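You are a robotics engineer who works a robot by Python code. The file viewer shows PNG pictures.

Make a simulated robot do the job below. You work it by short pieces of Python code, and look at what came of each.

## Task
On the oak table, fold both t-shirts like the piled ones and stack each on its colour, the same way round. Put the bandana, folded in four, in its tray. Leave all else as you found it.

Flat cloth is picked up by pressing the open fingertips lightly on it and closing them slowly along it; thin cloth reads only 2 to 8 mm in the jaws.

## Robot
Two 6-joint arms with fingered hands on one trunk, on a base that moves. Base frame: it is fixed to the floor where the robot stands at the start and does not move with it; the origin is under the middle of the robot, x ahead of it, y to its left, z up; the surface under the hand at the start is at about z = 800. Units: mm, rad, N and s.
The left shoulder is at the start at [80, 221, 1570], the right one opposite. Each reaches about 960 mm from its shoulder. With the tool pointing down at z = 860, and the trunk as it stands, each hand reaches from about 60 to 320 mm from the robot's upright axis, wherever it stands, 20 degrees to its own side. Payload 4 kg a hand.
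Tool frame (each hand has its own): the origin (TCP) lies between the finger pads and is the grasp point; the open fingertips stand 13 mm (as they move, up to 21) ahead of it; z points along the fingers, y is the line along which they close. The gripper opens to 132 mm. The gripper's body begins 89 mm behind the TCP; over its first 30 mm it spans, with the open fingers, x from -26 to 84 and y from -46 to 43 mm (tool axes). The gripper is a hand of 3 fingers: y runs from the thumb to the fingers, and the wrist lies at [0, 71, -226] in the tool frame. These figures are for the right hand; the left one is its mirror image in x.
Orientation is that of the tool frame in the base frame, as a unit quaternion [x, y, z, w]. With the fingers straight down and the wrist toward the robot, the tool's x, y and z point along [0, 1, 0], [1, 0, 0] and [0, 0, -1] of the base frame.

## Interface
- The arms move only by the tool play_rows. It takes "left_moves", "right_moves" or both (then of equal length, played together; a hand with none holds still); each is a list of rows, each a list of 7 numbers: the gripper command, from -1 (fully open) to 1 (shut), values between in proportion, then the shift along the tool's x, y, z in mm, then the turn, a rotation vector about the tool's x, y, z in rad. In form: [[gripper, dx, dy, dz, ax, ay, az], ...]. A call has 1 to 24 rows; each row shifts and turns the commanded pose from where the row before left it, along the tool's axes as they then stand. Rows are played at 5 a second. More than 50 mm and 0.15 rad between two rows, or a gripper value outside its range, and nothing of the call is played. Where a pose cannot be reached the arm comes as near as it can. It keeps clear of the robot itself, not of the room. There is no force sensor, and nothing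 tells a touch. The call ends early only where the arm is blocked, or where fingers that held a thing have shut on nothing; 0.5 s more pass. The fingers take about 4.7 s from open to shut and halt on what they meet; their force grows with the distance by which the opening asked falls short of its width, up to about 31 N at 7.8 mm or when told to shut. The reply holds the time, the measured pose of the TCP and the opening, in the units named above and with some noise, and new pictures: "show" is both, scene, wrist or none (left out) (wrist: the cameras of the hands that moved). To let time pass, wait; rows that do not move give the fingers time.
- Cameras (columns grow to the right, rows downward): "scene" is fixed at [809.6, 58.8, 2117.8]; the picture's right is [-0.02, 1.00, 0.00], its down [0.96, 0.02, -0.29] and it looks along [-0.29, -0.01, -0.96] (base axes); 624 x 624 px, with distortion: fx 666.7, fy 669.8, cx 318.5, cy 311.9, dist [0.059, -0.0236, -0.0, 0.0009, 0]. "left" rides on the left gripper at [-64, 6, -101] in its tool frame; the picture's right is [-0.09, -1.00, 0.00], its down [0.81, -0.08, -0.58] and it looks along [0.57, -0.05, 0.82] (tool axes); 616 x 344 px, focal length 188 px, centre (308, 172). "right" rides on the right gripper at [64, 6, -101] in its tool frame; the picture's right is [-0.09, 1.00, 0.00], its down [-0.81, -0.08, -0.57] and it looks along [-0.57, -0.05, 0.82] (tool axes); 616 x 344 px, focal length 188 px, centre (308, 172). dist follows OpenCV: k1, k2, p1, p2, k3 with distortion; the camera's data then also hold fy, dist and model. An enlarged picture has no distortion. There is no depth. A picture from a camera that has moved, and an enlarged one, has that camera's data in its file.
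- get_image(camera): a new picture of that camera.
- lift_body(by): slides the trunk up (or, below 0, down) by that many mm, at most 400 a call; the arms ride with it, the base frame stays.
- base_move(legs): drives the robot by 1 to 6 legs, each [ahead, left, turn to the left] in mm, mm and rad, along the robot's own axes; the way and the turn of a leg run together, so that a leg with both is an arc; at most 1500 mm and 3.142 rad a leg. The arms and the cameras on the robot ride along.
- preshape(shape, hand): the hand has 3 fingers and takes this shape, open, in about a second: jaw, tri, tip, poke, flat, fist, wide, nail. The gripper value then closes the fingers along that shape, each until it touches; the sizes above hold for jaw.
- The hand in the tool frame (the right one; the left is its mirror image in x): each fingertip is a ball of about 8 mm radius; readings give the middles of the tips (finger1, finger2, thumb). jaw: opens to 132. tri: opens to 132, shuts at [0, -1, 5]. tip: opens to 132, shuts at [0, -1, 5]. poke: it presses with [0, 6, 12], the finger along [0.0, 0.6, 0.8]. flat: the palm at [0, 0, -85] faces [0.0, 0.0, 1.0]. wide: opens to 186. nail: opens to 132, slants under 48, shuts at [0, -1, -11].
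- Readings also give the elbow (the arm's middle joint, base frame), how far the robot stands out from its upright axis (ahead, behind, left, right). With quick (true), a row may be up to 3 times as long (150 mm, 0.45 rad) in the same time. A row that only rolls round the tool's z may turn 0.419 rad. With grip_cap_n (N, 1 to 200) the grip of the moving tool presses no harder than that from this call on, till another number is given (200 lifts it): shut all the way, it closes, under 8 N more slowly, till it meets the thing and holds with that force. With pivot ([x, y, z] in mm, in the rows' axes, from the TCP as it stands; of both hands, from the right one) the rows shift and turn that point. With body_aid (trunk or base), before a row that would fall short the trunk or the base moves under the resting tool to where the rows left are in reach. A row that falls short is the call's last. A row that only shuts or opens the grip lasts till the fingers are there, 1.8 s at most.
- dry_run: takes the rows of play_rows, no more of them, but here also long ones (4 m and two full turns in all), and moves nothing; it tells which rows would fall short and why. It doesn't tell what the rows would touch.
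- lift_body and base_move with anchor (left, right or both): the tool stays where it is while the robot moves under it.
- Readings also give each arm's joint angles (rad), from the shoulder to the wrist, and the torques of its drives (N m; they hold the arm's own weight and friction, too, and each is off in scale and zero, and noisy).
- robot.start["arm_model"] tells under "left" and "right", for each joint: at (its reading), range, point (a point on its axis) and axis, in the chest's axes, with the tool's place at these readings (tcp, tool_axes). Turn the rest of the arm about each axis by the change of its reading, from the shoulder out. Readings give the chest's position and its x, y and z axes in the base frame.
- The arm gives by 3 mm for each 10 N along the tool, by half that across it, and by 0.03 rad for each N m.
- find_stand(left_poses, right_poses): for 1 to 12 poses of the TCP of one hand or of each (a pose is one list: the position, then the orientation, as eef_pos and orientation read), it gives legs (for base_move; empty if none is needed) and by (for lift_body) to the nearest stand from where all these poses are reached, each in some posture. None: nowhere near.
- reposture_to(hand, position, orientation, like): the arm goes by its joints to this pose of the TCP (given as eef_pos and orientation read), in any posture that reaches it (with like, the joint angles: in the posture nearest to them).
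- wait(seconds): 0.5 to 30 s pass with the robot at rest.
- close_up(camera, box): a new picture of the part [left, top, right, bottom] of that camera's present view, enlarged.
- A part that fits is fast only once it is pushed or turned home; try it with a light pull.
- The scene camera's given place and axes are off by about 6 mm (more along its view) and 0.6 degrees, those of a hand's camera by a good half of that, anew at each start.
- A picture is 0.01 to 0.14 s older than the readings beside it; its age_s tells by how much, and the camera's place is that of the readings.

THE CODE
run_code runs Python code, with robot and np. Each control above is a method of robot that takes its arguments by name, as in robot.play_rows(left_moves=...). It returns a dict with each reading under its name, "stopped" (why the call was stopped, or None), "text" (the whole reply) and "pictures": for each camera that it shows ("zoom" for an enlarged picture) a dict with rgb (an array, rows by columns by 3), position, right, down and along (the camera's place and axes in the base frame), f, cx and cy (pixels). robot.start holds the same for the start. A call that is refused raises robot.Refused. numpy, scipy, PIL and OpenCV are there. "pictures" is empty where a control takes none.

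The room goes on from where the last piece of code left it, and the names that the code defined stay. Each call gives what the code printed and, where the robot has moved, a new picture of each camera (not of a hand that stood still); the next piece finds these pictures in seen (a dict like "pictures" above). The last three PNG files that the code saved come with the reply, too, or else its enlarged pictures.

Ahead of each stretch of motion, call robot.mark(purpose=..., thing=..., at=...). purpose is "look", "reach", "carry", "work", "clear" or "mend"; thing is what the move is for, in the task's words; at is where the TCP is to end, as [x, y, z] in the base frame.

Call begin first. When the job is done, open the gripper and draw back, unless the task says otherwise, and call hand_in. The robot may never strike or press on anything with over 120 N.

Request:
begin()

```text
The code runs in /workdir/runs/start0.
time_s: 0.0
left_eef_pos: [575.2, 170.4, 923.1]
left_orientation: [0.707, 0.707, 0.0, 0.0]
left_finger_gap: 131.9
left_shape: jaw
left_fingertips: [[-11.8, 73.9, 5.3], [11.7, 74.0, 5.2], [0.4, -74.7, 3.7]]
left_joint angles: [-0.089, 0.618, 0.0, 0.66, 0.061, -1.969, 0.093]
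left_joint torques: [-0.21, 17.69, -0.37, 5.39, 0.0, -0.52, 0.06]
left_elbow: [327.0, 199.0, 1286.0]
right_eef_pos: [580.1, -356.4, 953.7]
right_orientation: [0.707, 0.707, 0.0, 0.0]
right_finger_gap: 131.9
right_shape: jaw
right_fingertips: [[12.0, 74.1, 4.7], [-12.0, 73.6, 5.3], [0.4, -75.9, 4.3]]
right_joint angles: [0.234, 0.653, 0.0, 0.691, -0.166, -2.021, -0.253]
right_joint torques: [-2.68, 21.12, -2.13, 7.96, -0.01, -1.11, 0.11]
right_elbow: [331.0, -281.0, 1295.0]
trunk travel left (down, up): [-823.0, 17.0]
robot x, y, heading: [-1.1, 1.1, 0.005]
stands out: [710.0, 290.0, 300.0, 400.0]
chest position: [5.4, -0.8, 1570.1]
chest axes: [[1.0, 0.0, -0.0034], [0.0, 1.0, 0.0005], [0.0034, -0.0005, 1.0]]
at 0 s; pictures: scene, right, left
```

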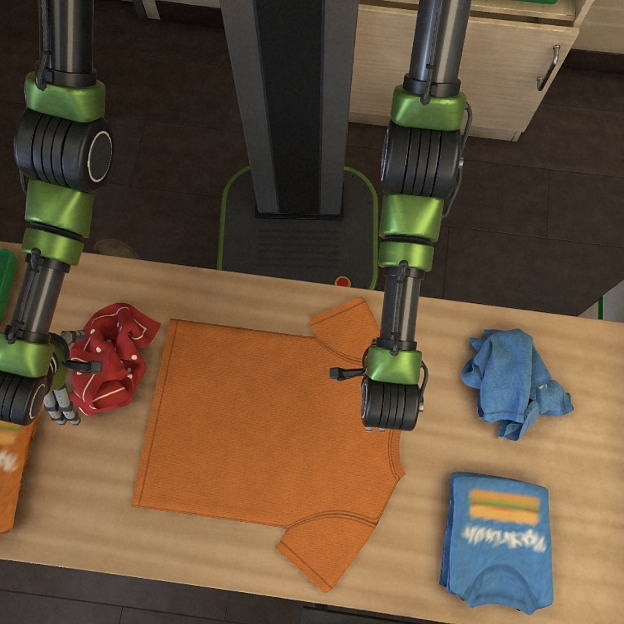

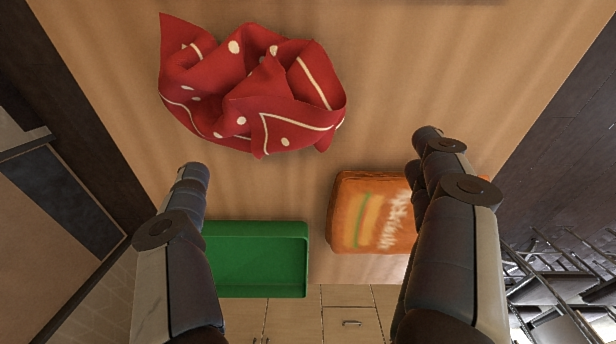

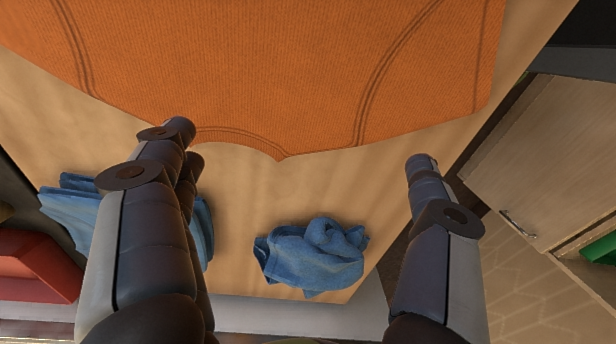

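```python
import json
print(robot.start.keys())
for k,v in robot.start.items():
    if k not in('pictures','text'): print(k, v)
for k,p in robot.start['pictures'].items():
    print(k,{a:b for a,b in p.items() if a!='rgb'})
r=robot.close_up(camera='scene',box=[420,440,580,624])
r=robot.close_up(camera='scene',box=[440,300,600,460])
r=robot.close_up(camera='scene',box=[110,270,430,610])
```

```text
dict_keys(['stopped', 'text', 'time_s', 'left_eef_pos', 'left_orientation', 'left_finger_gap', 'left_shape', 'left_fingertips', 'left_joint angles', 'left_joint torques', 'left_elbow', 'right_eef_pos', 'right_orientation', 'right_finger_gap', 'right_shape', 'right_fingertips', 'right_joint angles', 'right_joint torques', 'right_elbow', 'trunk travel left (down, up)', 'robot x, y, heading', 'stands out', 'chest position', 'chest axes', 'pictures', 'arm_model'])
stopped None
time_s 0.0
left_eef_pos [575.2, 170.4, 923.1]
left_orientation [0.707, 0.707, 0.0, 0.0]
left_finger_gap 131.9
left_shape jaw
left_fingertips [[-11.8, 73.9, 5.3], [11.7, 74.0, 5.2], [0.4, -74.7, 3.7]]
left_joint angles [-0.089, 0.618, 0.0, 0.66, 0.061, -1.969, 0.093]
left_joint torques [-0.21, 17.69, -0.37, 5.39, 0.0, -0.52, 0.06]
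left_elbow [327.0, 199.0, 1286.0]
right_eef_pos [580.1, -356.4, 953.7]
right_orientation [0.707, 0.707, 0.0, 0.0]
right_finger_gap 131.9
right_shape jaw
right_fingertips [[12.0, 74.1, 4.7], [-12.0, 73.6, 5.3], [0.4, -75.9, 4.3]]
right_joint angles [0.234, 0.653, 0.0, 0.691, -0.166, -2.021, -0.253]
right_joint torques [-2.68, 21.12, -2.13, 7.96, -0.01, -1.11, 0.11]
right_elbow [331.0, -281.0, 1295.0]
trunk travel left (down, up) [-823.0, 17.0]
robot x, y, heading [-1.1, 1.1, 0.005]
stands out [710.0, 290.0, 300.0, 400.0]
chest position [5.4, -0.8, 1570.1]
chest axes [[1.0, 0.0, -0.0034], [0.0, 1.0, 0.0005], [0.0034, -0.0005, 1.0]]
arm_model {'left': {'at': [-0.08866, 0.61732, 0.0, 0.65921, 0.06161, -1.96943, 0.09198], 'range': [[-1.8675, 1.8675], [-1.15192, 2.16421], [0.0, 0.0], [0.03491, 2.56563], [-2.86234, 2.86234], [-2.00713, 2.00713], [-3.00197, 3.00197]], 'point': [[74.3, 221.7, 103.9], [74.6, 221.6, 0.3], [139.8, 215.8, -91.2], [322.6, 199.5, -282.6], [416.2, 191.2, -350.4], [638.2, 171.5, -417.0], [593.5, 171.4, -470.9]], 'axis': [[-0.0034, 0.0005, 1.0], [-0.0885, -0.9961, 0.0002], [0.0, 0.0, 0.0], [-0.0885, -0.9961, 0.0002], [-0.9543, 0.0849, 0.2866], [-0.0708, -0.9957, 0.0591], [0.638, 0.0004, 0.77]], 'slides': [False, False, False, False, False, False, False], 'tcp': [568.9, 171.3, -643.1], 'tool_axes': [[0.0001, 1.0, -0.0006], [1.0, -0.0001, 0.0062], [0.0062, -0.0006, -1.0]]}, 'right': {'at': [0.23387, 0.65328, 0.0, 0.69132, -0.16581, -2.02109, -0.2536], 'range': [[-1.8675, 1.8675], [-1.15192, 2.16421], [0.0, 0.0], [0.03491, 2.56563], [-2.86234, 2.86234], [-2.00713, 2.00713], [-3.00197, 3.00197]], 'point': [[74.3, -220.0, 104.1], [74.6, -220.0, 0.5], [141.4, -235.9, -88.6], [326.6, -280.0, -273.3], [422.3, -302.7, -334.5], [642.9, -355.3, -385.9], [598.2, -355.3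, -439.8]], 'axis': [[0.0034, -0.0005, -1.0], [-0.2317, -0.9728, -0.0003], [0.0, 0.0, 0.0], [-0.2317, -0.9728, -0.0003], [0.9488, -0.2259, -0.2209], [-0.1931, -0.9679, 0.1606], [-0.6381, -0.0005, -0.77]], 'slides': [False, False, False, False, False, False, False], 'tcp': [573.6, -355.4, -611.9], 'tool_axes': [[0.0, 1.0, -0.0006], [1.0, 0.0, 0.0061], [0.0061, -0.0006, -1.0]]}}
scene {'position': array([ 809.6,   58.8, 2117.8]), 'right': array([-0.0189,  0.9998,  0.    ]), 'down': array([ 0.958 ,  0.0181, -0.2862]), 'along': array([-0.2862, -0.0054, -0.9582]), 'f': 666.7, 'cx': 318.5, 'cy': 311.9, 'fy': 669.8, 'dist': array([ 0.059 , -0.0236, -0.    ,  0.0009,  0.    ]), 'model': 'radial', 'age_s': 0.088}
right {'position': array([ 585.9, -292.4, 1054.8]), 'right': array([ 0.9958, -0.0915, -0.0015]), 'down': array([-0.074 , -0.8149,  0.5748]), 'along': array([-0.0538, -0.5723, -0.8183]), 'f': 187.8, 'cx': 308.0, 'cy': 172.0, 'age_s': 0.019}
left {'position': array([ 580.9,  106.8, 1024.2]), 'right': array([-0.9956, -0.0936,  0.0012]), 'down': array([-0.0759,  0.8143,  0.5754]), 'along': array([-0.0549,  0.5728, -0.8179]), 'f': 187.8, 'cx': 308.0, 'cy': 172.0, 'age_s': 0.029}
at 0 s; pictures: 002_zoom.png, 003_zoom.png, 004_zoom.png
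```

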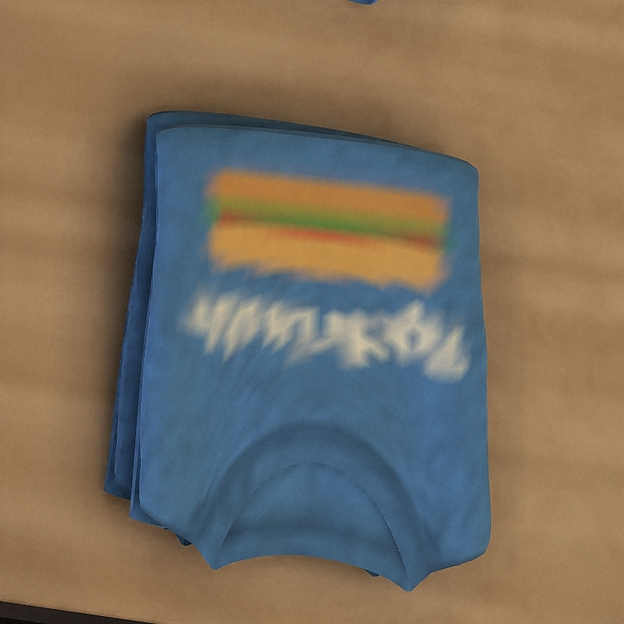

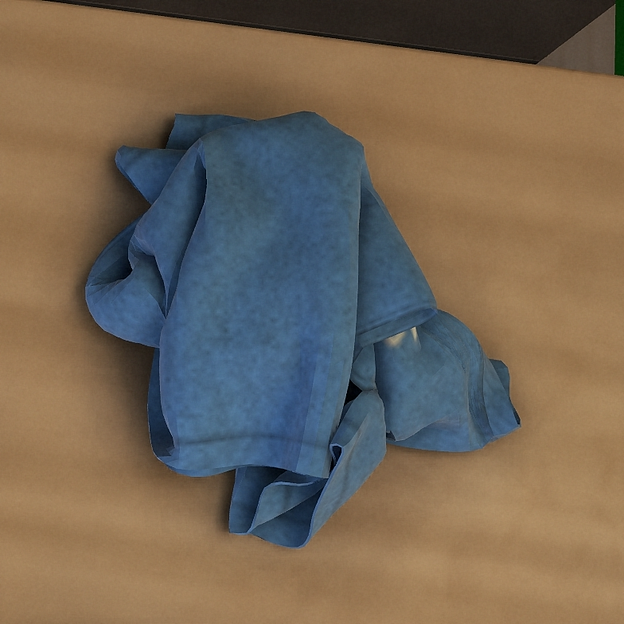

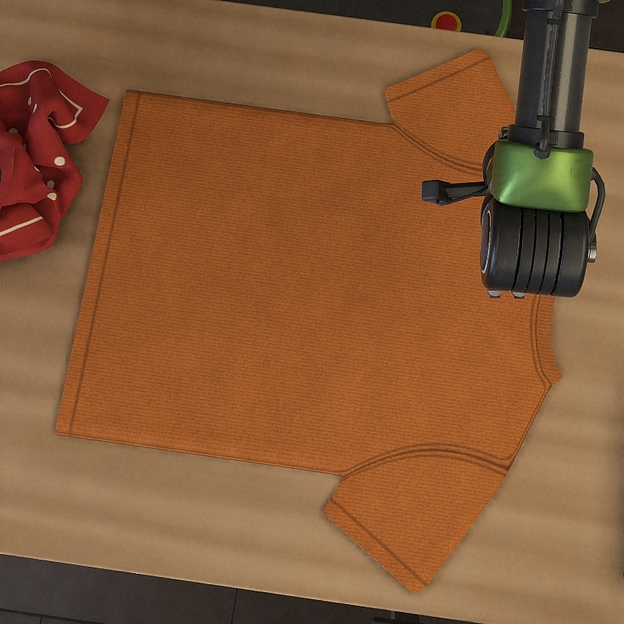

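```python
import cv2, os
from PIL import Image, ImageDraw
from scipy.spatial.transform import Rotation as Rot
np.set_printoptions(precision=1, suppress=True, linewidth=160)
def ray(p,u,v):
    f=p['f']; fy=p.get('fy',f)
    if 'dist' in p and p['dist'] is not None:
        K=np.array([[f,0,p['cx']],[0,fy,p['cy']],[0,0,1.]])
        x,y=cv2.undistortPoints(np.array([[[u,v]]],float),K,np.array(p['dist'],float))[0,0]
    else:
        x=(u-p['cx'])/f; y=(v-p['cy'])/fy
    return np.array(p['along'])+x*np.array(p['right'])+y*np.array(p['down'])
def px(p,u,v,z=800):
    d=ray(p,u,v); o=np.array(p['position'],float)
    return o+d*(z-o[2])/d[2]
def proj(p,P):
    P=np.atleast_2d(np.array(P,float))-np.array(p['position'])
    zz=P@np.array(p['along']); x=P@np.array(p['right'])/zz; y=P@np.array(p['down'])/zz
    if 'dist' in p and p['dist'] is not None:
        k1,k2,p1,p2,k3=p['dist']; r2=x*x+y*y; s=1+k1*r2+k2*r2*r2+k3*r2**3
        x,y=x*s+2*p1*x*y+p2*(r2+2*x*x), y*s+p1*(r2+2*y*y)+2*p2*x*y
    u=p['cx']+p['f']*x; v=p['cy']+p.get('fy',p['f'])*y
    u=np.where(zz>0,u,-1e4); v=np.where(zz>0,v,-1e4)
    return np.stack([u,v],-1)
def tri(obs):
    A=np.zeros((3,3)); b=np.zeros(3)
    for p,u,v in obs:
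        d=ray(p,u,v); d/=np.linalg.norm(d); M=np.eye(3)-np.outer(d,d); A+=M; b+=M@np.array(p['position'])
    X=np.linalg.solve(A,b)
    return X,[float(np.round(np.linalg.norm(proj(p,X)[0]-[u,v]),1)) for p,u,v in obs]
def ortho(p,x0,x1,y0,y1,z=800,s=1.0,name=None,grid=50):
    # picture right = +y, down = +x
    xs=np.arange(x0,x1,1/s); ys=np.arange(y0,y1,1/s)
    Y,X=np.meshgrid(ys,xs)
    uv=proj(p,np.stack([X.ravel(),Y.ravel(),np.full(X.size,z)],-1)).reshape(X.shape+(2,)).astype(np.float32)
    im=cv2.remap(np.ascontiguousarray(p['rgb']),uv[...,0],uv[...,1],cv2.INTER_CUBIC)
    if name:
        I=Image.fromarray(im); d=ImageDraw.Draw(I,'RGBA')
        if grid:
            for gx in range(int(np.ceil(x0/grid))*grid,int(x1),grid):
                d.line([(0,(gx-x0)*s),(I.width,(gx-x0)*s)],fill=(255,255,255,60)); d.text((2,(gx-x0)*s),str(gx),fill=(255,255,0,255))
            for gy in range(int(np.ceil(y0/grid))*grid,int(y1),grid):
                d.line([((gy-y0)*s,0),((gy-y0)*s,I.height)],fill=(255,255,255,60)); d.text(((gy-y0)*s+2,2),str(gy),fill=(255,255,0,255))
        I.save(name)
    return im
S0=robot.start['pictures']
ortho(S0['scene'],250,1150,-650,750,800,0.9,'o_scene.png')
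ortho(S0['right'],200,1100,-1200,-200,800,0.9,'o_right.png')
ortho(S0['left'],200,1100,0,1000,800,0.9,'o_left.png')
```

```text
at 0 s; pictures: o_scene.png, o_right.png, o_left.png
```

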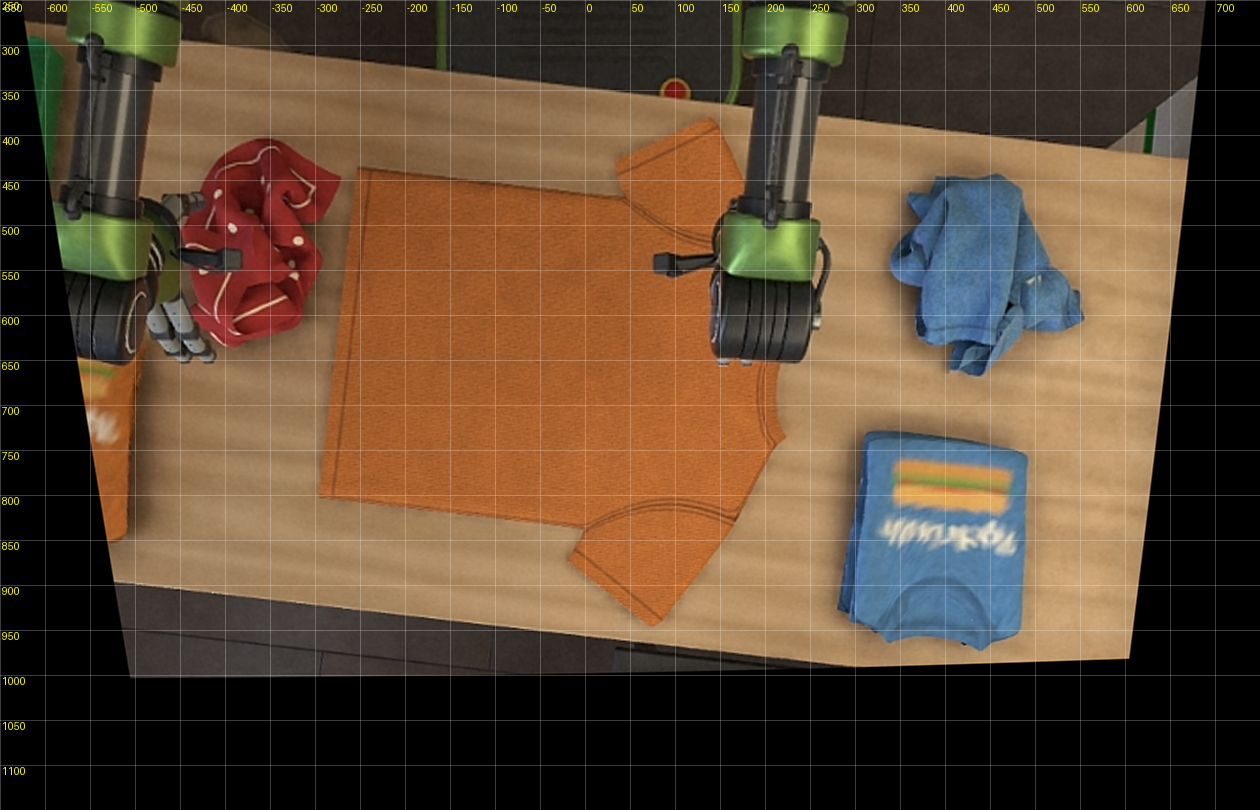

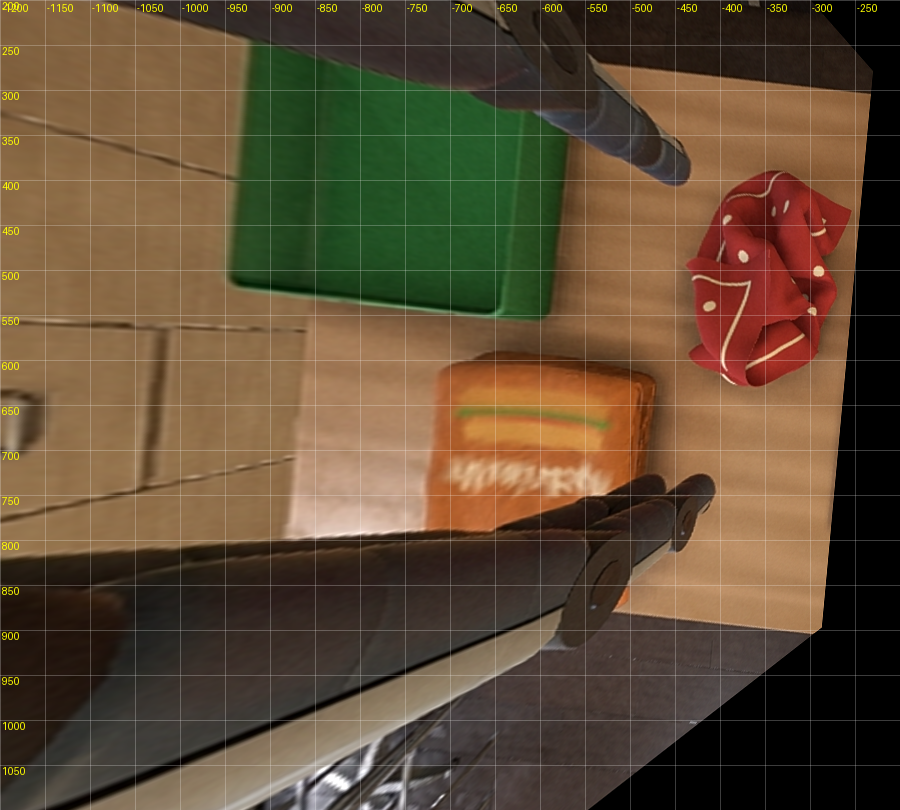

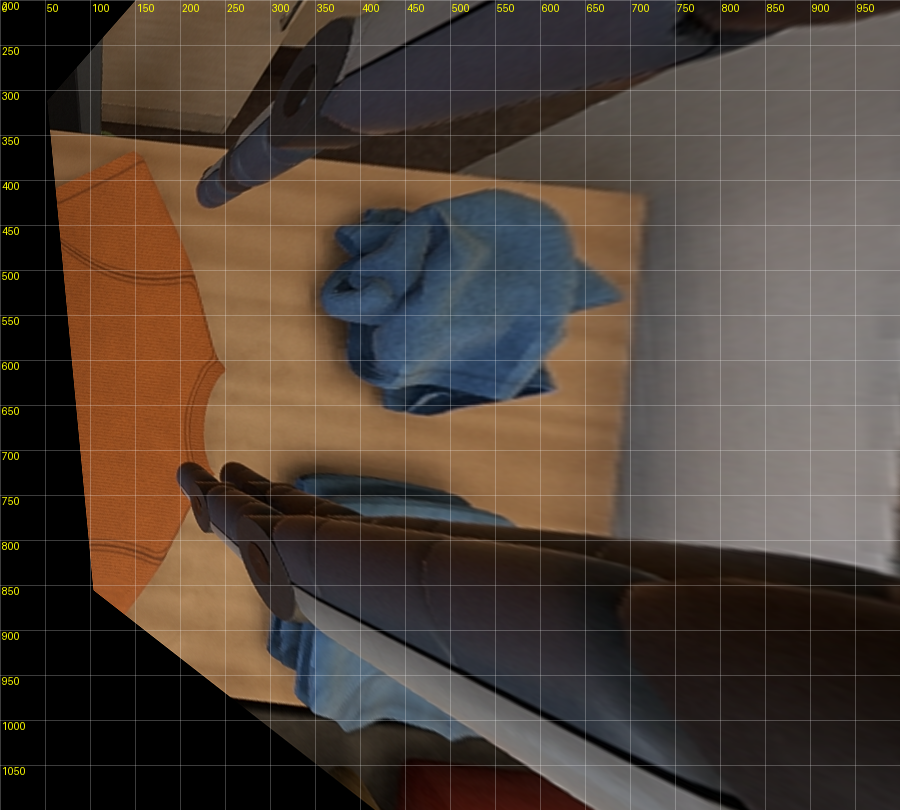

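```python
r1=robot.close_up(camera='right',box=[300,150,460,280])
r2=robot.close_up(camera='left',box=[20,150,230,290])
r3=robot.close_up(camera='scene',box=[430,530,530,624])
```

```text
at 0 s; pictures: 005_zoom.png, 006_zoom.png, 007_zoom.png
```

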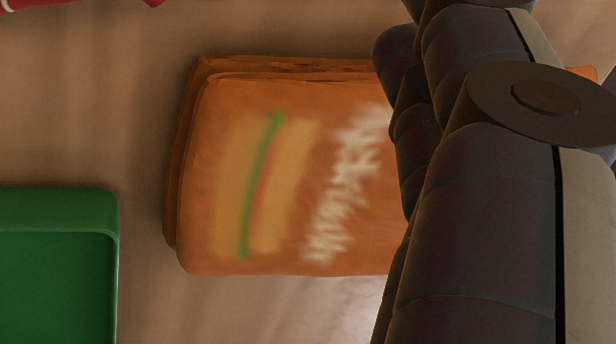

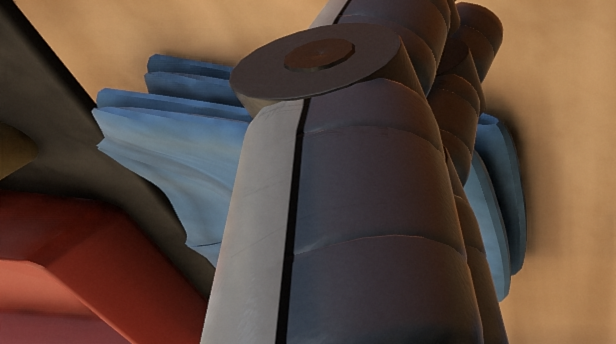

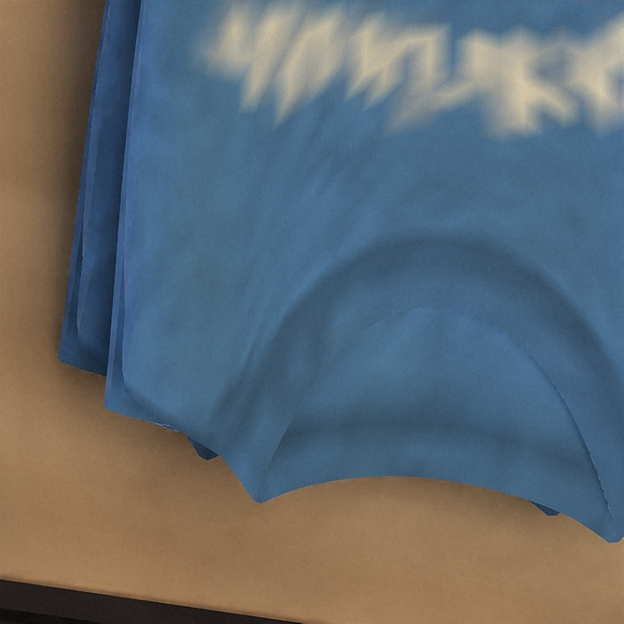

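```python
r1=robot.close_up(camera='right',box=[140,0,370,170])
r2=robot.close_up(camera='left',box=[235,200,385,310])
r3=robot.close_up(camera='right',box=[170,200,330,310])
```

```text
at 0 s; pictures: 008_zoom.png, 009_zoom.png, 010_zoom.png
```

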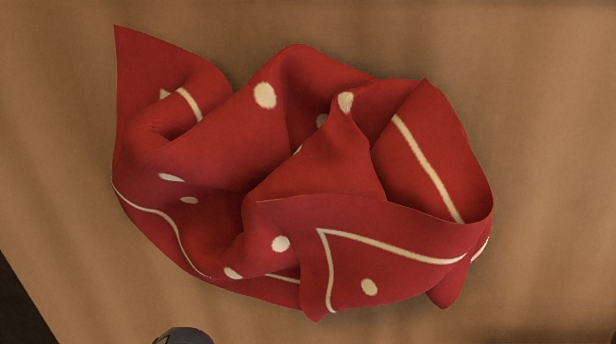

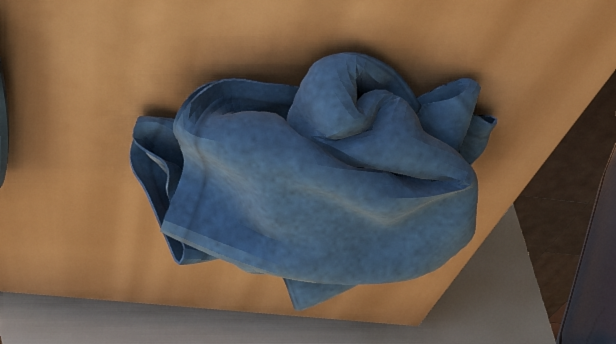

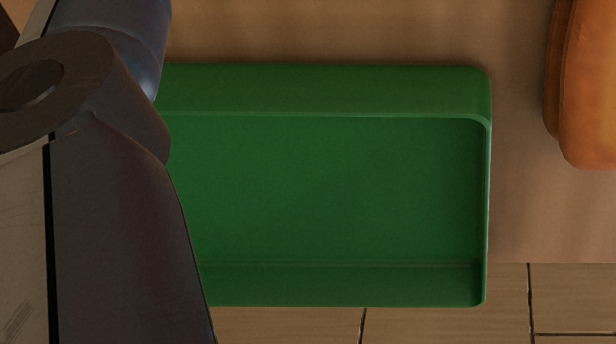

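```python
AM=robot.start['arm_model']
JI=[0,1,3,4,5,6]
def rod(a,t):
    K=np.array([[0,-a[2],a[1]],[a[2],0,-a[0]],[-a[1],a[0],0]])
    return np.eye(3)+np.sin(t)*K+(1-np.cos(t))*K@K
_M={}
for h in AM:
    m=AM[h]; ax=np.array(m['axis'],float)[JI]; ax/=np.linalg.norm(ax,axis=1)[:,None]
    _M[h]=dict(at=np.array(m['at'])[JI],rng=np.array(m['range'])[JI],pt=np.array(m['point'],float)[JI],ax=ax,tcp=np.array(m['tcp'],float),R=Rot.from_matrix(np.array(m['tool_axes']).T).as_matrix())
def fk(h,q,full=False):
    m=_M[h]; R=np.eye(3); t=np.zeros(3); pts=[];axs=[]
    for i in range(6):
        pts.append(R@m['pt'][i]+t); axs.append(R@m['ax'][i])
        Ri=rod(m['ax'][i],q[i]-m['at'][i]); t=t+R@(m['pt'][i]-Ri@m['pt'][i]); R=R@Ri
    p=R@m['tcp']+t; RR=R@m['R']
    return (p,RR,np.array(pts),np.array(axs)) if full else (p,RR)
def ik(h,p,R,q0,it=40,lim=True):
    q=np.array(q0,float); m=_M[h]
    for k in range(it):
        pp,RR,pts,axs=fk(h,q,True)
        e=np.r_[(p-pp)/300,Rot.from_matrix(R@RR.T).as_rotvec()]
        if np.linalg.norm(e)<3e-4: break
        J=np.vstack([np.cross(axs,pp-pts).T/300,axs.T])
        dq=np.linalg.solve(J.T@J+1e-4*np.eye(6),J.T@e); n=np.abs(dq).max()
        if n>0.3: dq*=0.3/n
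        q=q+dq
        if lim: q=np.clip(q,m['rng'][:,0],m['rng'][:,1])
    return q,np.linalg.norm(e)*300
for h in _M:
    m=_M[h]; print(h,fk(h,m['at'])[0], np.linalg.norm(m['pt'][2]-m['pt'][1]),np.linalg.norm(m['pt'][4]-m['pt'][2]), m['R'].T@(m['pt'][4]-m['tcp']))
sc=S0['scene']
# table edges
for uv in [(0,241),(215,268),(600,316),(623,320),(0,559),(300,594),(540,622)]: print(uv,px(sc,*uv))
for z in (100,200,300): print('col',z,px(sc,257,217,z),px(sc,342,217,z),px(sc,218,268,z),px(sc,380,268,z))
zs=robot.close_up(camera='scene',box=[110,270,430,610])['pictures']['zoom']
print({a:b for a,b in zs.items() if a!='rgb'}, zs['rgb'].shape)
names=dict(hemN=(127,89),hemF=(55,433),pitN=(393,124),pitF=(343,474),slN_lo=(384,88),slN_hi=(481,47),slF_lo=(321,511),slF_hi=(416,594),shF=(510,469),neckF=(562,377))
OS={k:px(zs,*v,803) for k,v in names.items()}
for k in OS: print(k,OS[k])
```

```text
left [ 568.9  171.3 -643.1] 376.8618049099697 344.1667037933798 [   0.1   70.7 -225.7]
right [ 573.6 -355.4 -611.9] 376.92232621589295 344.0850766888909 [  -0.    70.7 -225.6]
(0, 241) [ 273.7 -622.1  800. ]
(215, 268) [ 324.3 -167.9  800. ]
(600, 316) [413.8 624.9 800. ]
(623, 320) [421.4 669.9 800. ]
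(0, 559) [ 896.7 -522.9  800. ]
(300, 594) [949.   27.6 800. ]
(540, 622) [983.7 457.4 800. ]
col 100 [-113.8 -161.2  100. ] [-119.2  118.6  100. ] [  66.3 -278.7  100. ] [ 56.4 242.5 100. ]
col 200 [ -68.1 -150.3  200. ] [-73.2 115.7 200. ] [ 103.2 -262.   200. ] [ 93.7 233.4 200. ]
col 300 [ -22.3 -139.4  300. ] [-27.1 112.7 300. ] [ 140.  -245.2  300. ] [131.1 224.3 300. ]
{'position': array([ 809.6,   58.8, 2117.8]), 'right': array([-0.,  1.,  0.]), 'down': array([ 1. ,  0. , -0.3]), 'along': array([-0.3, -0. , -1. ]), 'f': 1240.6, 'cx': 401.4, 'cy': 77.5, 'age_s': 0.088} (624, 624, 3)
hemN [ 435.8 -251.   803. ]
hemF [ 801.5 -294.3  803. ]
pitN [470.1  43.2 803. ]
pitF [835.7   0.3 803. ]
slN_lo [429.3  32.4 803. ]
slN_hi [379.8 139.4 803. ]
slF_lo [871.4 -20.6 803. ]
slF_hi [946.8  75.8 803. ]
shF [827.7 168.9 803. ]
neckF [736.2 223.1 803. ]
at 0 s; pictures: 011_zoom.png
```

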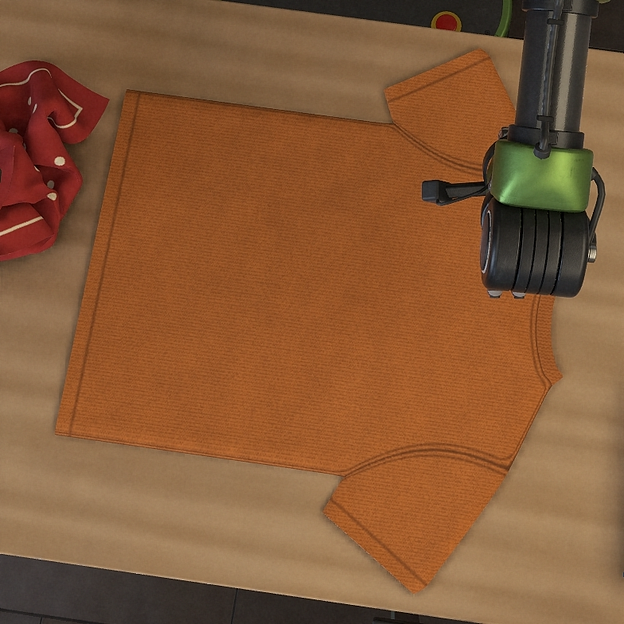

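```python
R0=np.array([[0,1,0],[1,0,0],[0,0,-1.]]).T
def Rz(a): return rod([0,0,1],np.radians(a))
def ori(yaw,tilt=0,tdir=0):
    # yaw: direction (deg, base) of tool y (thumb->fingers); tilt: fingers lean by tilt deg toward direction tdir
    t=np.radians(tdir); ax=np.array([np.sin(t),-np.cos(t),0])
    return rod(ax,np.radians(tilt))@Rz(yaw)@R0
print(ori(0,30,0)[:,2])
def ik_all(h,p,R):
    # analytic-ish seeds
    m=_M[h]; w=p+R@np.array([0,70.7,-225.7]); sh=m['pt'][1]; d=w-sh
    if np.linalg.norm(d)>720: return []
    out=[]
    yaw=np.arctan2(d[1],d[0])*(1 if h=='left' else -1)
    for s5,s6,s7 in [(0,-1.2,0),(0,-1,1.6),(0,-1,-1.6),(0,-.6,2.8),(0,-.6,-2.8),(1.5,1,0),(-1.5,1,0),(2.6,.8,0),(-2.6,.8,0),(1.5,-1,-2),(-1.5,-1,2),(1.5,1,2),(-1.5,1,-2)]:
        q,e=ik(h,p,R,[yaw,0.6,1.0,s5,s6,s7],it=40)
        if e<0.5 and not any(np.abs(q-o).max()<0.05 for o in out): out.append(q)
    return out
def margin(h,q):
    r=_M[h]['rng']; return np.minimum(q-r[:,0],r[:,1]-q).min()
import time; t0=time.time()
for cz in (1400,1300,1200):
    print('chest',cz)
    for yaw in (0,45,90,135,180,-135,-90,-45):
        s=''
        for x in range(250,951,100):
            p=np.array([x,-220,815-cz]); so=ik_all('right',p,ori(yaw))
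            so=[q for q in so if q[4]<0]
            s+=' %d:%s'%(x,('%.2f'%max(margin('right',q) for q in so)) if so else ' -- ')
        print('%5d'%yaw,s)
print(time.time()-t0)
```

```text
[ 0.5  0.  -0.9]
chest 1400
    0  250: --  350: --  450: --  550: --  650: --  750: --  850: --  950: -- 
   45  250: --  350: --  450: --  550: --  650: --  750: --  850: --  950: -- 
   90  250:0.14 350:0.16 450:0.20 550:0.28 650:0.43 750: --  850: --  950: -- 
  135  250:0.33 350:0.48 450:0.69 550:0.73 650:0.84 750: --  850: --  950: -- 
  180  250: --  350: --  450: --  550: --  650: --  750: --  850: --  950: -- 
 -135  250:0.33 350:0.48 450:0.69 550:0.73 650:0.84 750: --  850: --  950: -- 
  -90  250:0.14 350:0.16 450:0.20 550:0.28 650:0.43 750: --  850: --  950: -- 
  -45  250: --  350: --  450: --  550: --  650: --  750: --  850: --  950: -- 
chest 1300
    0  250: --  350: --  450: --  550: --  650: --  750: --  850: --  950: -- 
   45  250: --  350: --  450: --  550: --  650: --  750: --  850: --  950: -- 
   90  250: --  350: --  450: --  550:0.06 650:0.20 750: --  850: --  950: -- 
  135  250:0.04 350:0.22 450:0.44 550:0.49 650:0.60 750:0.80 850: --  950: -- 
  180  250: --  350: --  450: --  550: --  650: --  750: --  850: --  950: -- 
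 -135  250:0.04 350:0.21 450:0.44 550:0.49 650:0.60 750:0.80 850: --  950: -- 
  -90  250: --  350: --  450: --  550:0.07 650:0.20 750: --  850: --  950: -- 
  -45  250: --  350: --  450: --  550: --  650: --  750: --  850: --  950: -- 
chest 1200
    0  250: --  350: --  450: --  550: --  650: --  750: --  850: --  950: -- 
   45  250: --  350: --  450: --  550: --  650: --  750: --  850: --  950: -- 
   90  250: --  350: --  450: --  550: --  650:0.02 750:0.26 850: --  950: -- 
  135  250: --  350:0.01 450:0.17 550:0.25 650:0.38 750:0.57 850: --  950: -- 
  180  250: --  350: --  450: --  550: --  650: --  750: --  850: --  950: -- 
 -135  250: --  350:0.01 450:0.17 550:0.25 650:0.38 750:0.57 850: --  950: -- 
  -90  250: --  350: --  450: --  550: --  650:0.02 750:0.26 850: --  950: -- 
  -45  250: --  350: --  450: --  550: --  650: --  750: --  850: --  950: -- 
10.986533641815186
at 0 s; pictures: none, as the robot has not moved
```

```python
a=robot.close_up(camera='scene',box=[40,130,400,300])
b=robot.close_up(camera='scene',box=[330,0,624,330])
c=robot.close_up(camera='left',box=[0,170,200,344])
for uv in [(520,140),(350,120),(578,28),(115,240),(92,250),(140,256),(603,297),(623,278)]:
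    print(uv,[px(sc,*uv,z) for z in (0,100,400,800)])
```

```text
(520, 140) [array([-471.3,  750.8,    0. ]), array([-410.8,  718.1,  100. ]), array([-229.4,  620.1,  400. ]), array([ 12.6, 489.4, 800. ])]
(350, 120) [array([-543.9,  146.7,    0. ]), array([-480. ,  142.5,  100. ]), array([-288.2,  130.1,  400. ]), array([-32.6, 113.5, 800. ])]
(578, 28) [array([-938.9,  991.2,    0. ]), array([-856.3,  947.2,  100. ]), array([-608.6,  815.1,  400. ]), array([-278.4,  639. ,  800. ])]
(115, 240) [array([ -64.2, -651.2,    0. ]), array([ -23. , -617.7,  100. ]), array([ 100.8, -517.1,  400. ]), array([ 265.9, -383. ,  800. ])]
(92, 250) [array([ -26.2, -724.6,    0. ]), array([  13.2, -687.6,  100. ]), array([ 131.6, -576.6,  400. ]), array([ 289.5, -428.7,  800. ])]
(140, 256) [array([  -8.1, -561.3,    0. ]), array([  30.5, -532. ,  100. ]), array([ 146.3, -444.2,  400. ]), array([ 300.8, -327.1,  800. ])]
(603, 297) [array([108.2, 984.8,   0. ]), array([141.3, 941.1, 100. ]), array([240.7, 809.9, 400. ]), array([373.1, 635. , 800. ])]
(623, 278) [array([  40.8, 1056.7,    0. ]), array([  77.1, 1009.6,  100. ]), array([186. , 868.2, 400. ]), array([331.2, 679.7, 800. ])]
at 0 s; pictures: 012_zoom.png, 013_zoom.png, 014_zoom.png
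```

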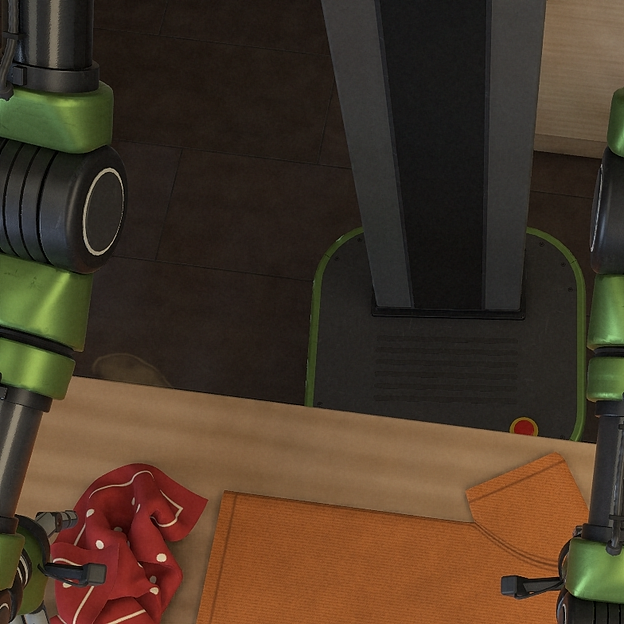

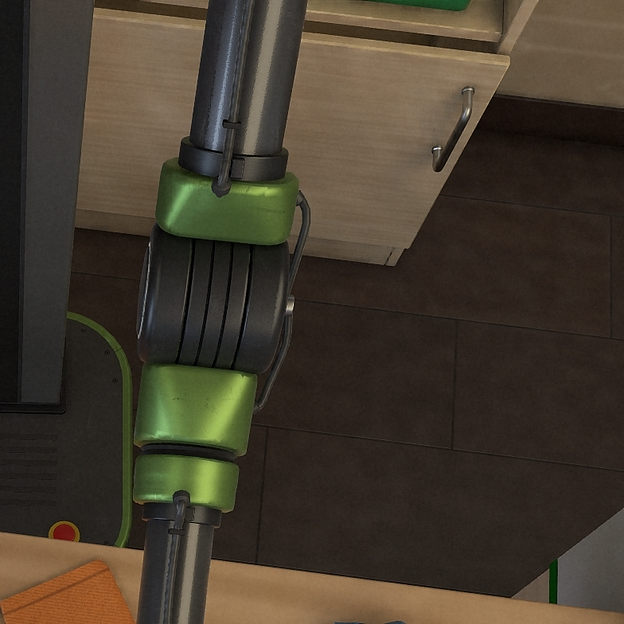

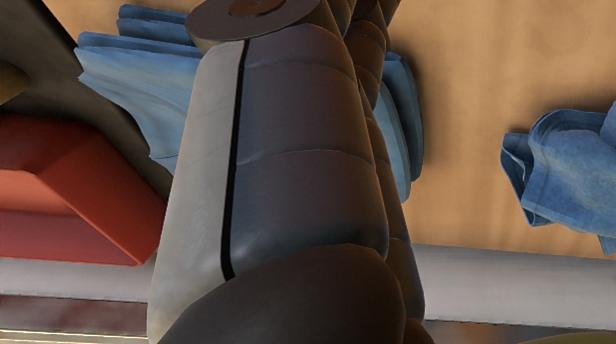

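```python
zl1=robot.close_up(camera='left',box=[320,60,520,172])['pictures']['zoom']
zl2=robot.close_up(camera='left',box=[60,70,330,200])['pictures']['zoom']
zs2=robot.close_up(camera='scene',box=[290,280,410,400])['pictures']['zoom']
```

```text
at 0 s; pictures: 015_zoom.png, 016_zoom.png, 017_zoom.png
```

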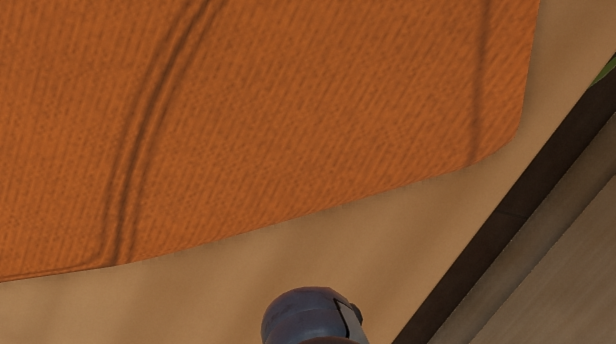

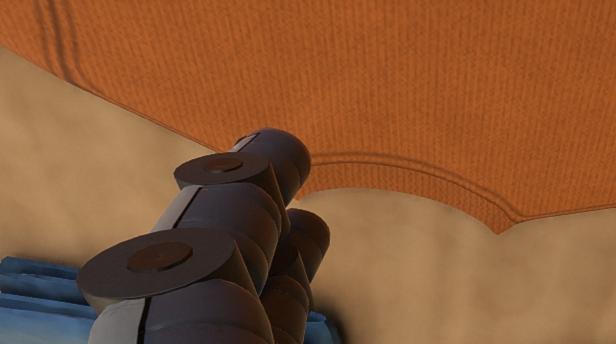

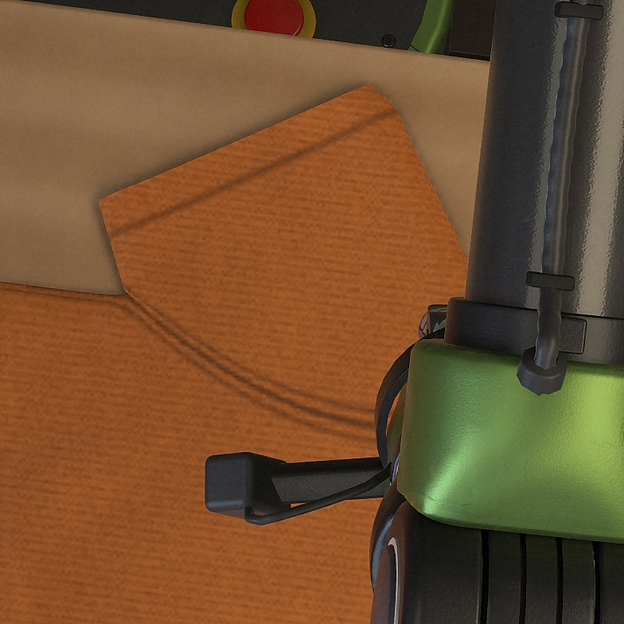

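```python
pairs=[((zl1,474,164),(zs2,396,110)),((zl2,72,82),(zs,510,469)),((zl2,296,200),(zs,562,377))]
for a,b in pairs:
    print(tri([a,b]), px(*a,803), px(*b,803))
print('neckN',px(zl2,498,234,803),'shN',px(zl1,122,264,803))
# table near edge from 3 cameras
print('edge L',px(zl1,392,343),px(zl1,615,55), 'edge S',px(zs2,0,1),px(zs2,489,61))
R_=S0['right']; L_=S0['left']
zr=robot.close_up(camera='right',box=[0,0,300,168])['pictures']['zoom']
zr2=robot.close_up(camera='right',box=[400,0,616,168])['pictures']['zoom']
zs3=robot.close_up(camera='scene',box=[55,295,185,425])['pictures']['zoom']
```

```text
(array([400.3, 150.5, 827.7]), [10.9, 7.6]) [378.5 159.2 803. ] [391.6 149.3 803. ]
(array([826.3, 176.1, 795. ]), [17.1, 6.6]) [816.8 180.1 803. ] [827.7 168.9 803. ]
(array([731.2, 230.9, 799.2]), [16.5, 8.4]) [724.9 236.5 803. ] [736.2 223.1 803. ]
neckN [608.7 248.9 803. ] shN [502.7 213.8 803. ]
edge L [363.4 244.4 800. ] [349.4 118.8 800. ] edge S [347.7  -9.5 800. ] [369.4 186.8 800. ]
at 0 s; pictures: 018_zoom.png, 019_zoom.png, 020_zoom.png
```

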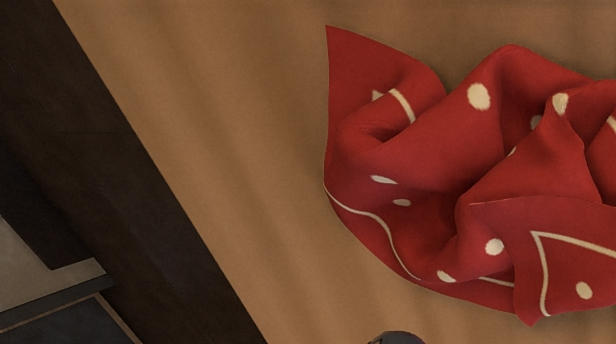

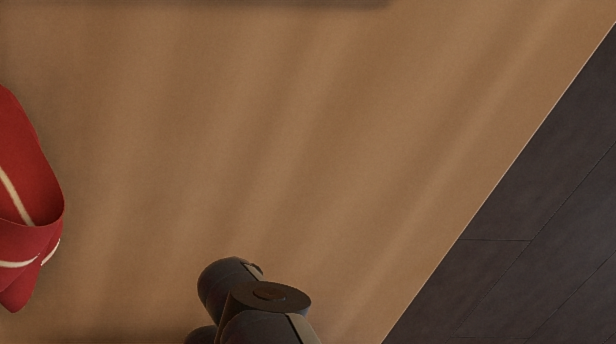

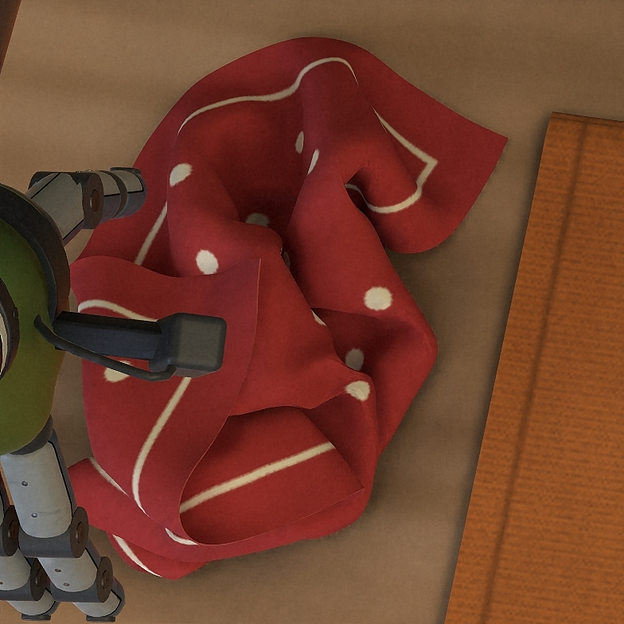

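```python
print('band corner',px(zr,326,24,802),px(zs3,508,136,802))
print(tri([(zr,478,96),(zs3,378,298)]),tri([(zr,494,246),(zs3,206,262)]))
n1,n2=px(zr,52,0),px(zr,267,343); f1,f2=px(zr2,615,23),px(zr2,382,343)
print(n1,n2,f1,f2)
def ang(a,b): return np.degrees(np.arctan2(b[1]-a[1],b[0]-a[0]))
print(ang(n2,n1),ang(f2,f1))
TA=-6.6
U=np.array([np.cos(np.radians(TA)),np.sin(np.radians(TA)),0]); V=np.array([-U[1],U[0],0]); Z=np.array([0,0,1.])
for q in (n1,n2,f1,f2,px(zl1,392,343),px(zl1,615,55),px(zs2,0,1),px(zs2,489,61),px(sc,0,559),px(sc,300,594),px(sc,0,241),px(sc,600,316)): print(q@U,q@V)
```

```text
band corner [ 435.2 -254.6  802. ] [ 446.8 -269.4  802. ]
(array([ 537.2, -290.6,  900.6]), [8.2, 7.1]) (array([ 535.5, -339.2,  932.3]), [21.6, 19.6])
[ 304.1 -233.2  800. ] [ 281.  -435.4  800. ] [ 904.3 -297.1  800. ] [ 884.  -490.2  800. ]
83.47985255604672 84.01922193452519
328.8997459994376 -196.7141716651541
329.1834000014409 -400.2413652679187
932.4208228191673 -191.24318301735352
934.5189103128553 -385.36886140995233
332.8789926525752 284.5129604431555
333.45872740505786 158.16181452782155
346.48381470099787 30.478756469552014
345.47484848378673 227.99065647866135
950.8528374117296 -416.35958898147067
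939.5331049093766 136.52574428650684
343.3577210359438 -586.5212495042546
339.26380597112086 668.3420998658504
at 0 s; pictures: none, as the robot has not moved
```

```python
from scipy.interpolate import PchipInterpolator
SCOFF=np.array([-11.5,12.0,0])
def fix(p,scene=None):
    p=dict(p)
    if np.linalg.norm(np.array(p['position'])-[809.6,58.8,2117.8])<1: p['position']=np.array(p['position'])+SCOFF
    return p
RT=Rz(TA)
def T(p): return RT@np.array(p[:3],float)
def Ti(P): return RT.T@np.array(P,float)
def pxT(p,u,v,z=802): return Ti(px(fix(p),u,v,z))
def triT(obs):
    X,e=tri([(fix(p),u,v) for p,u,v in obs]); return Ti(X),e
def projT(p,P): return proj(fix(p),np.atleast_2d(np.array(P,float))@RT.T)
def orthoT(p,u0,u1,v0,v1,z=802,s=1.0,name='o.png',grid=50,pts=None):
    p=fix(p); q=dict(p)
    for k in ('position','right','down','along'): q[k]=RT.T@np.array(p[k],float)
    im=ortho(q,u0,u1,v0,v1,z,s,name,grid)
    if pts is not None:
        I=Image.open(name); d=ImageDraw.Draw(I)
        for a in pts:
            x,y=(a[1]-v0)*s,(a[0]-u0)*s; d.ellipse([x-3,y-3,x+3,y+3],outline=(0,255,0))
        I.save(name)
    return im
def Rof(k):  # k=[u,v,z,yaw,tu,tv,gap]
    t=np.hypot(k[4],k[5]); return RT@ori(k[3],t,np.degrees(np.arctan2(k[5],k[4])))
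def kof(pos,quat,gap,yaw_near=0):
    R=RT.T@Rot.from_quat(quat).as_matrix(); zt=R[:,2]
    t=np.degrees(np.arccos(np.clip(-zt[2],-1,1))); d=np.arctan2(zt[1],zt[0])
    Ru=rod(np.array([np.sin(d),-np.cos(d),0]),-np.radians(t))@R
    yaw=np.degrees(np.arctan2(Ru[1,1],Ru[0,1])); yaw+=360*np.round((yaw_near-yaw)/360)
    return np.r_[Ti(pos),yaw,t*np.cos(d),t*np.sin(d),gap]
H=('left','right')
ST={}; CMD={}
def upd(r):
    ST.update({k:v for k,v in r.items() if k not in('pictures','text')}); return r
def meas(h): return kof(ST[h+'_eef_pos'],ST[h+'_orientation'],ST[h+'_finger_gap'],CMD[h][3] if h in CMD else 0)
def sync(hs=H):
    for h in hs:
        g=CMD[h][6] if h in CMD else 132
        CMD[h]=meas(h); CMD[h][6]=g
upd(robot.start); sync()
def chest_now():
    return np.array(ST['chest position'],float),Rot.from_matrix(np.array(ST['chest axes']).T).as_matrix()
def chest_at(u,v,z,turn=0):
    R=RT@Rz(turn)@rod([0,1,0],0.0034); return T([u,v,z])+RT@Rz(turn)@np.array([6.5,-1.9,0]),R
def qnow(h): return np.array(ST[h+'_joint angles'])[JI]
def solve(h,k,ch,q0):
    c,Rc=ch; return ik(h,Rc.T@(T(k)-c),Rc.T@Rof(k),q0)
def best(h,k,ch):
    c,Rc=ch; so=[q for q in ik_all(h,Rc.T@(T(k)-c),Rc.T@Rof(k))]
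    return sorted(so,key=lambda q:(q[4]>0,-margin(h,q)))
for k in OS: print(k,Ti(OS[k]+SCOFF))
np.set_printoptions(precision=2)
for cz in (1420,1380,1340):
  for ru in (120,160):
    ch=chest_at(ru,0,cz); print('chest',cz,'u',ru)
    for h,k in [('left',[885,170,822,160,0,0]),('left',[380,170,822,160,0,0]),('left',[565,170,830,160,40,0]),('left',[700,170,830,160,-30,0]),('right',[790,-165,822,-160,0,0]),('right',[480,-165,822,-160,0,0]),('right',[605,-165,830,-160,-30,0])]:
        so=best(h,k,ch); print('  ',h,k,(so[0],round(margin(h,so[0]),2)) if so else None)
np.set_printoptions(precision=1)
```

```text
hemN [ 449.  -188.6  803. ]
hemF [ 817.2 -189.7  803. ]
pitN [449.3 107.6 803. ]
pitF [817.4 107.  803. ]
slN_lo [410.   92.2 803. ]
slN_hi [348.4 192.7 803. ]
slF_lo [855.2  90.3 803. ]
slF_hi [919.  194.7 803. ]
shF [790.  273.6 803. ]
neckF [692.8 316.9 803. ]
chest 1420 u 120
   left [885, 170, 822, 160, 0, 0] None
   left [380, 170, 822, 160, 0, 0] (array([-0.22, -0.73,  2.21,  0.11, -0.79,  2.96]), np.float64(0.04))
   left [565, 170, 830, 160, 40, 0] (array([-0.15, -0.52,  1.86,  1.98, -0.08,  0.92]), np.float64(0.63))
   left [700, 170, 830, 160, -30, 0] (array([-0.05,  0.5 ,  1.03,  0.22, -1.38,  2.87]), np.float64(0.13))
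   right [790, -165, 822, -160, 0, 0] (array([-0.06,  0.4 ,  1.15,  0.24, -0.89,  2.77]), np.float64(0.23))
   right [480, -165, 822, -160, 0, 0] (array([-0.15, -0.45,  2.08,  0.15, -0.95,  2.9 ]), np.float64(0.1))
   right [605, -165, 830, -160, -30, 0] (array([-0.07,  0.21,  1.46,  0.21, -1.51,  2.93]), np.float64(0.07))
chest 1420 u 160
   left [885, 170, 822, 160, 0, 0] (array([-0.04,  0.61,  0.82,  0.28, -0.77,  2.7 ]), np.float64(0.3))
   left [380, 170, 822, 160, 0, 0] None
   left [565, 170, 830, 160, 40, 0] (array([-0.2 , -0.62,  1.91,  2.8 , -0.09,  0.11]), np.float64(0.06))
   left [700, 170, 830, 160, -30, 0] (array([-0.05,  0.37,  1.23,  0.22, -1.45,  2.89]), np.float64(0.11))
   right [790, -165, 822, -160, 0, 0] (array([-0.07,  0.28,  1.33,  0.22, -0.95,  2.79]), np.float64(0.21))
   right [480, -165, 822, -160, 0, 0] (array([-0.19, -0.56,  2.14,  0.13, -0.89,  2.94]), np.float64(0.07))
   right [605, -165, 830, -160, -30, 0] (array([-0.08,  0.1 ,  1.6 ,  0.21, -1.54,  2.94]), np.float64(0.06))
chest 1380 u 120
   left [885, 170, 822, 160, 0, 0] (array([-0.04,  0.75,  0.68,  0.28, -0.78,  2.7 ]), np.float64(0.3))
   left [380, 170, 822, 160, 0, 0] (array([-0.22, -0.75,  2.34,  0.1 , -0.9 ,  2.98]), np.float64(0.02))
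   left [565, 170, 830, 160, 40, 0] (array([-0.15, -0.55,  2.  ,  0.79, -0.11,  2.11]), np.float64(0.57))
   left [700, 170, 830, 160, -30, 0] (array([-0.05,  0.49,  1.16,  0.21, -1.5 ,  2.9 ]), np.float64(0.1))
   right [790, -165, 822, -160, 0, 0] (array([-0.06,  0.4 ,  1.28,  0.22, -1.01,  2.8 ]), np.float64(0.2))
   right [480, -165, 822, -160, 0, 0] (array([-0.15, -0.45,  2.19,  0.14, -1.06,  2.92]), np.float64(0.08))
   right [605, -165, 830, -160, -30, 0] (array([-0.07,  0.22,  1.57,  0.21, -1.63,  2.95]), np.float64(0.05))
chest 1380 u 160
   left [885, 170, 822, 160, 0, 0] (array([-0.04,  0.58,  0.99,  0.25, -0.91,  2.75]), np.float64(0.25))
   left [380, 170, 822, 160, 0, 0] None
   left [565, 170, 830, 160, 40, 0] (array([-0.2 , -0.66,  2.04,  1.08, -0.03,  1.83]), np.float64(0.49))
   left [700, 170, 830, 160, -30, 0] (array([-0.05,  0.37,  1.35,  0.21, -1.57,  2.92]), np.float64(0.08))
   right [790, -165, 822, -160, 0, 0] (array([-0.07,  0.28,  1.45,  0.21, -1.06,  2.82]), np.float64(0.18))
   right [480, -165, 822, -160, 0, 0] (array([-0.19, -0.56,  2.26,  0.12, -1.01,  2.95]), np.float64(0.05))
   right [605, -165, 830, -160, -30, 0] (array([-0.08,  0.11,  1.71,  0.21, -1.65,  2.97]), np.float64(0.04))
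chest 1340 u 120
   left [885, 170, 822, 160, 0, 0] (array([-0.04,  0.72,  0.86,  0.25, -0.92,  2.75]), np.float64(0.25))
   left [380, 170, 822, 160, 0, 0] (array([-0.22, -0.75,  2.46,  0.1 , -1.01,  2.99]), np.float64(0.01))
   left [565, 170, 830, 160, 40, 0] (array([-0.15, -0.57,  2.13,  0.39, -0.2 ,  2.51]), np.float64(0.44))
   left [700, 170, 830, 160, -30, 0] (array([-0.05,  0.5 ,  1.27,  0.21, -1.61,  2.93]), np.float64(0.08))
   right [790, -165, 822, -160, 0, 0] (array([-0.06,  0.4 ,  1.39,  0.2 , -1.12,  2.83]), np.float64(0.17))
   right [480, -165, 822, -160, 0, 0] (array([-0.15, -0.43,  2.3 ,  0.14, -1.18,  2.94]), np.float64(0.06))
   right [605, -165, 830, -160, -30, 0] (array([-0.07,  0.24,  1.66,  0.21, -1.74,  2.98]), np.float64(0.02))
chest 1340 u 160
   left [885, 170, 822, 160, 0, 0] (array([-0.04,  0.57,  1.12,  0.23, -1.03,  2.79]), np.float64(0.22))
   left [380, 170, 822, 160, 0, 0] None
   left [565, 170, 830, 160, 40, 0] (array([-0.2 , -0.68,  2.17,  0.25, -0.12,  2.66]), np.float64(0.34))
   left [700, 170, 830, 160, -30, 0] (array([-0.05,  0.38,  1.45,  0.22, -1.68,  2.94]), np.float64(0.06))
   right [790, -165, 822, -160, 0, 0] (array([-0.07,  0.29,  1.55,  0.2 , -1.17,  2.85]), np.float64(0.15))
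   right [480, -165, 822, -160, 0, 0] (array([-0.19, -0.56,  2.37,  0.11, -1.13,  2.97]), np.float64(0.03))
   right [605, -165, 830, -160, -30, 0] (array([-0.08,  0.13,  1.8 ,  0.21, -1.77,  2.99]), np.float64(0.01))
at 0 s; pictures: none, as the robot has not moved
```

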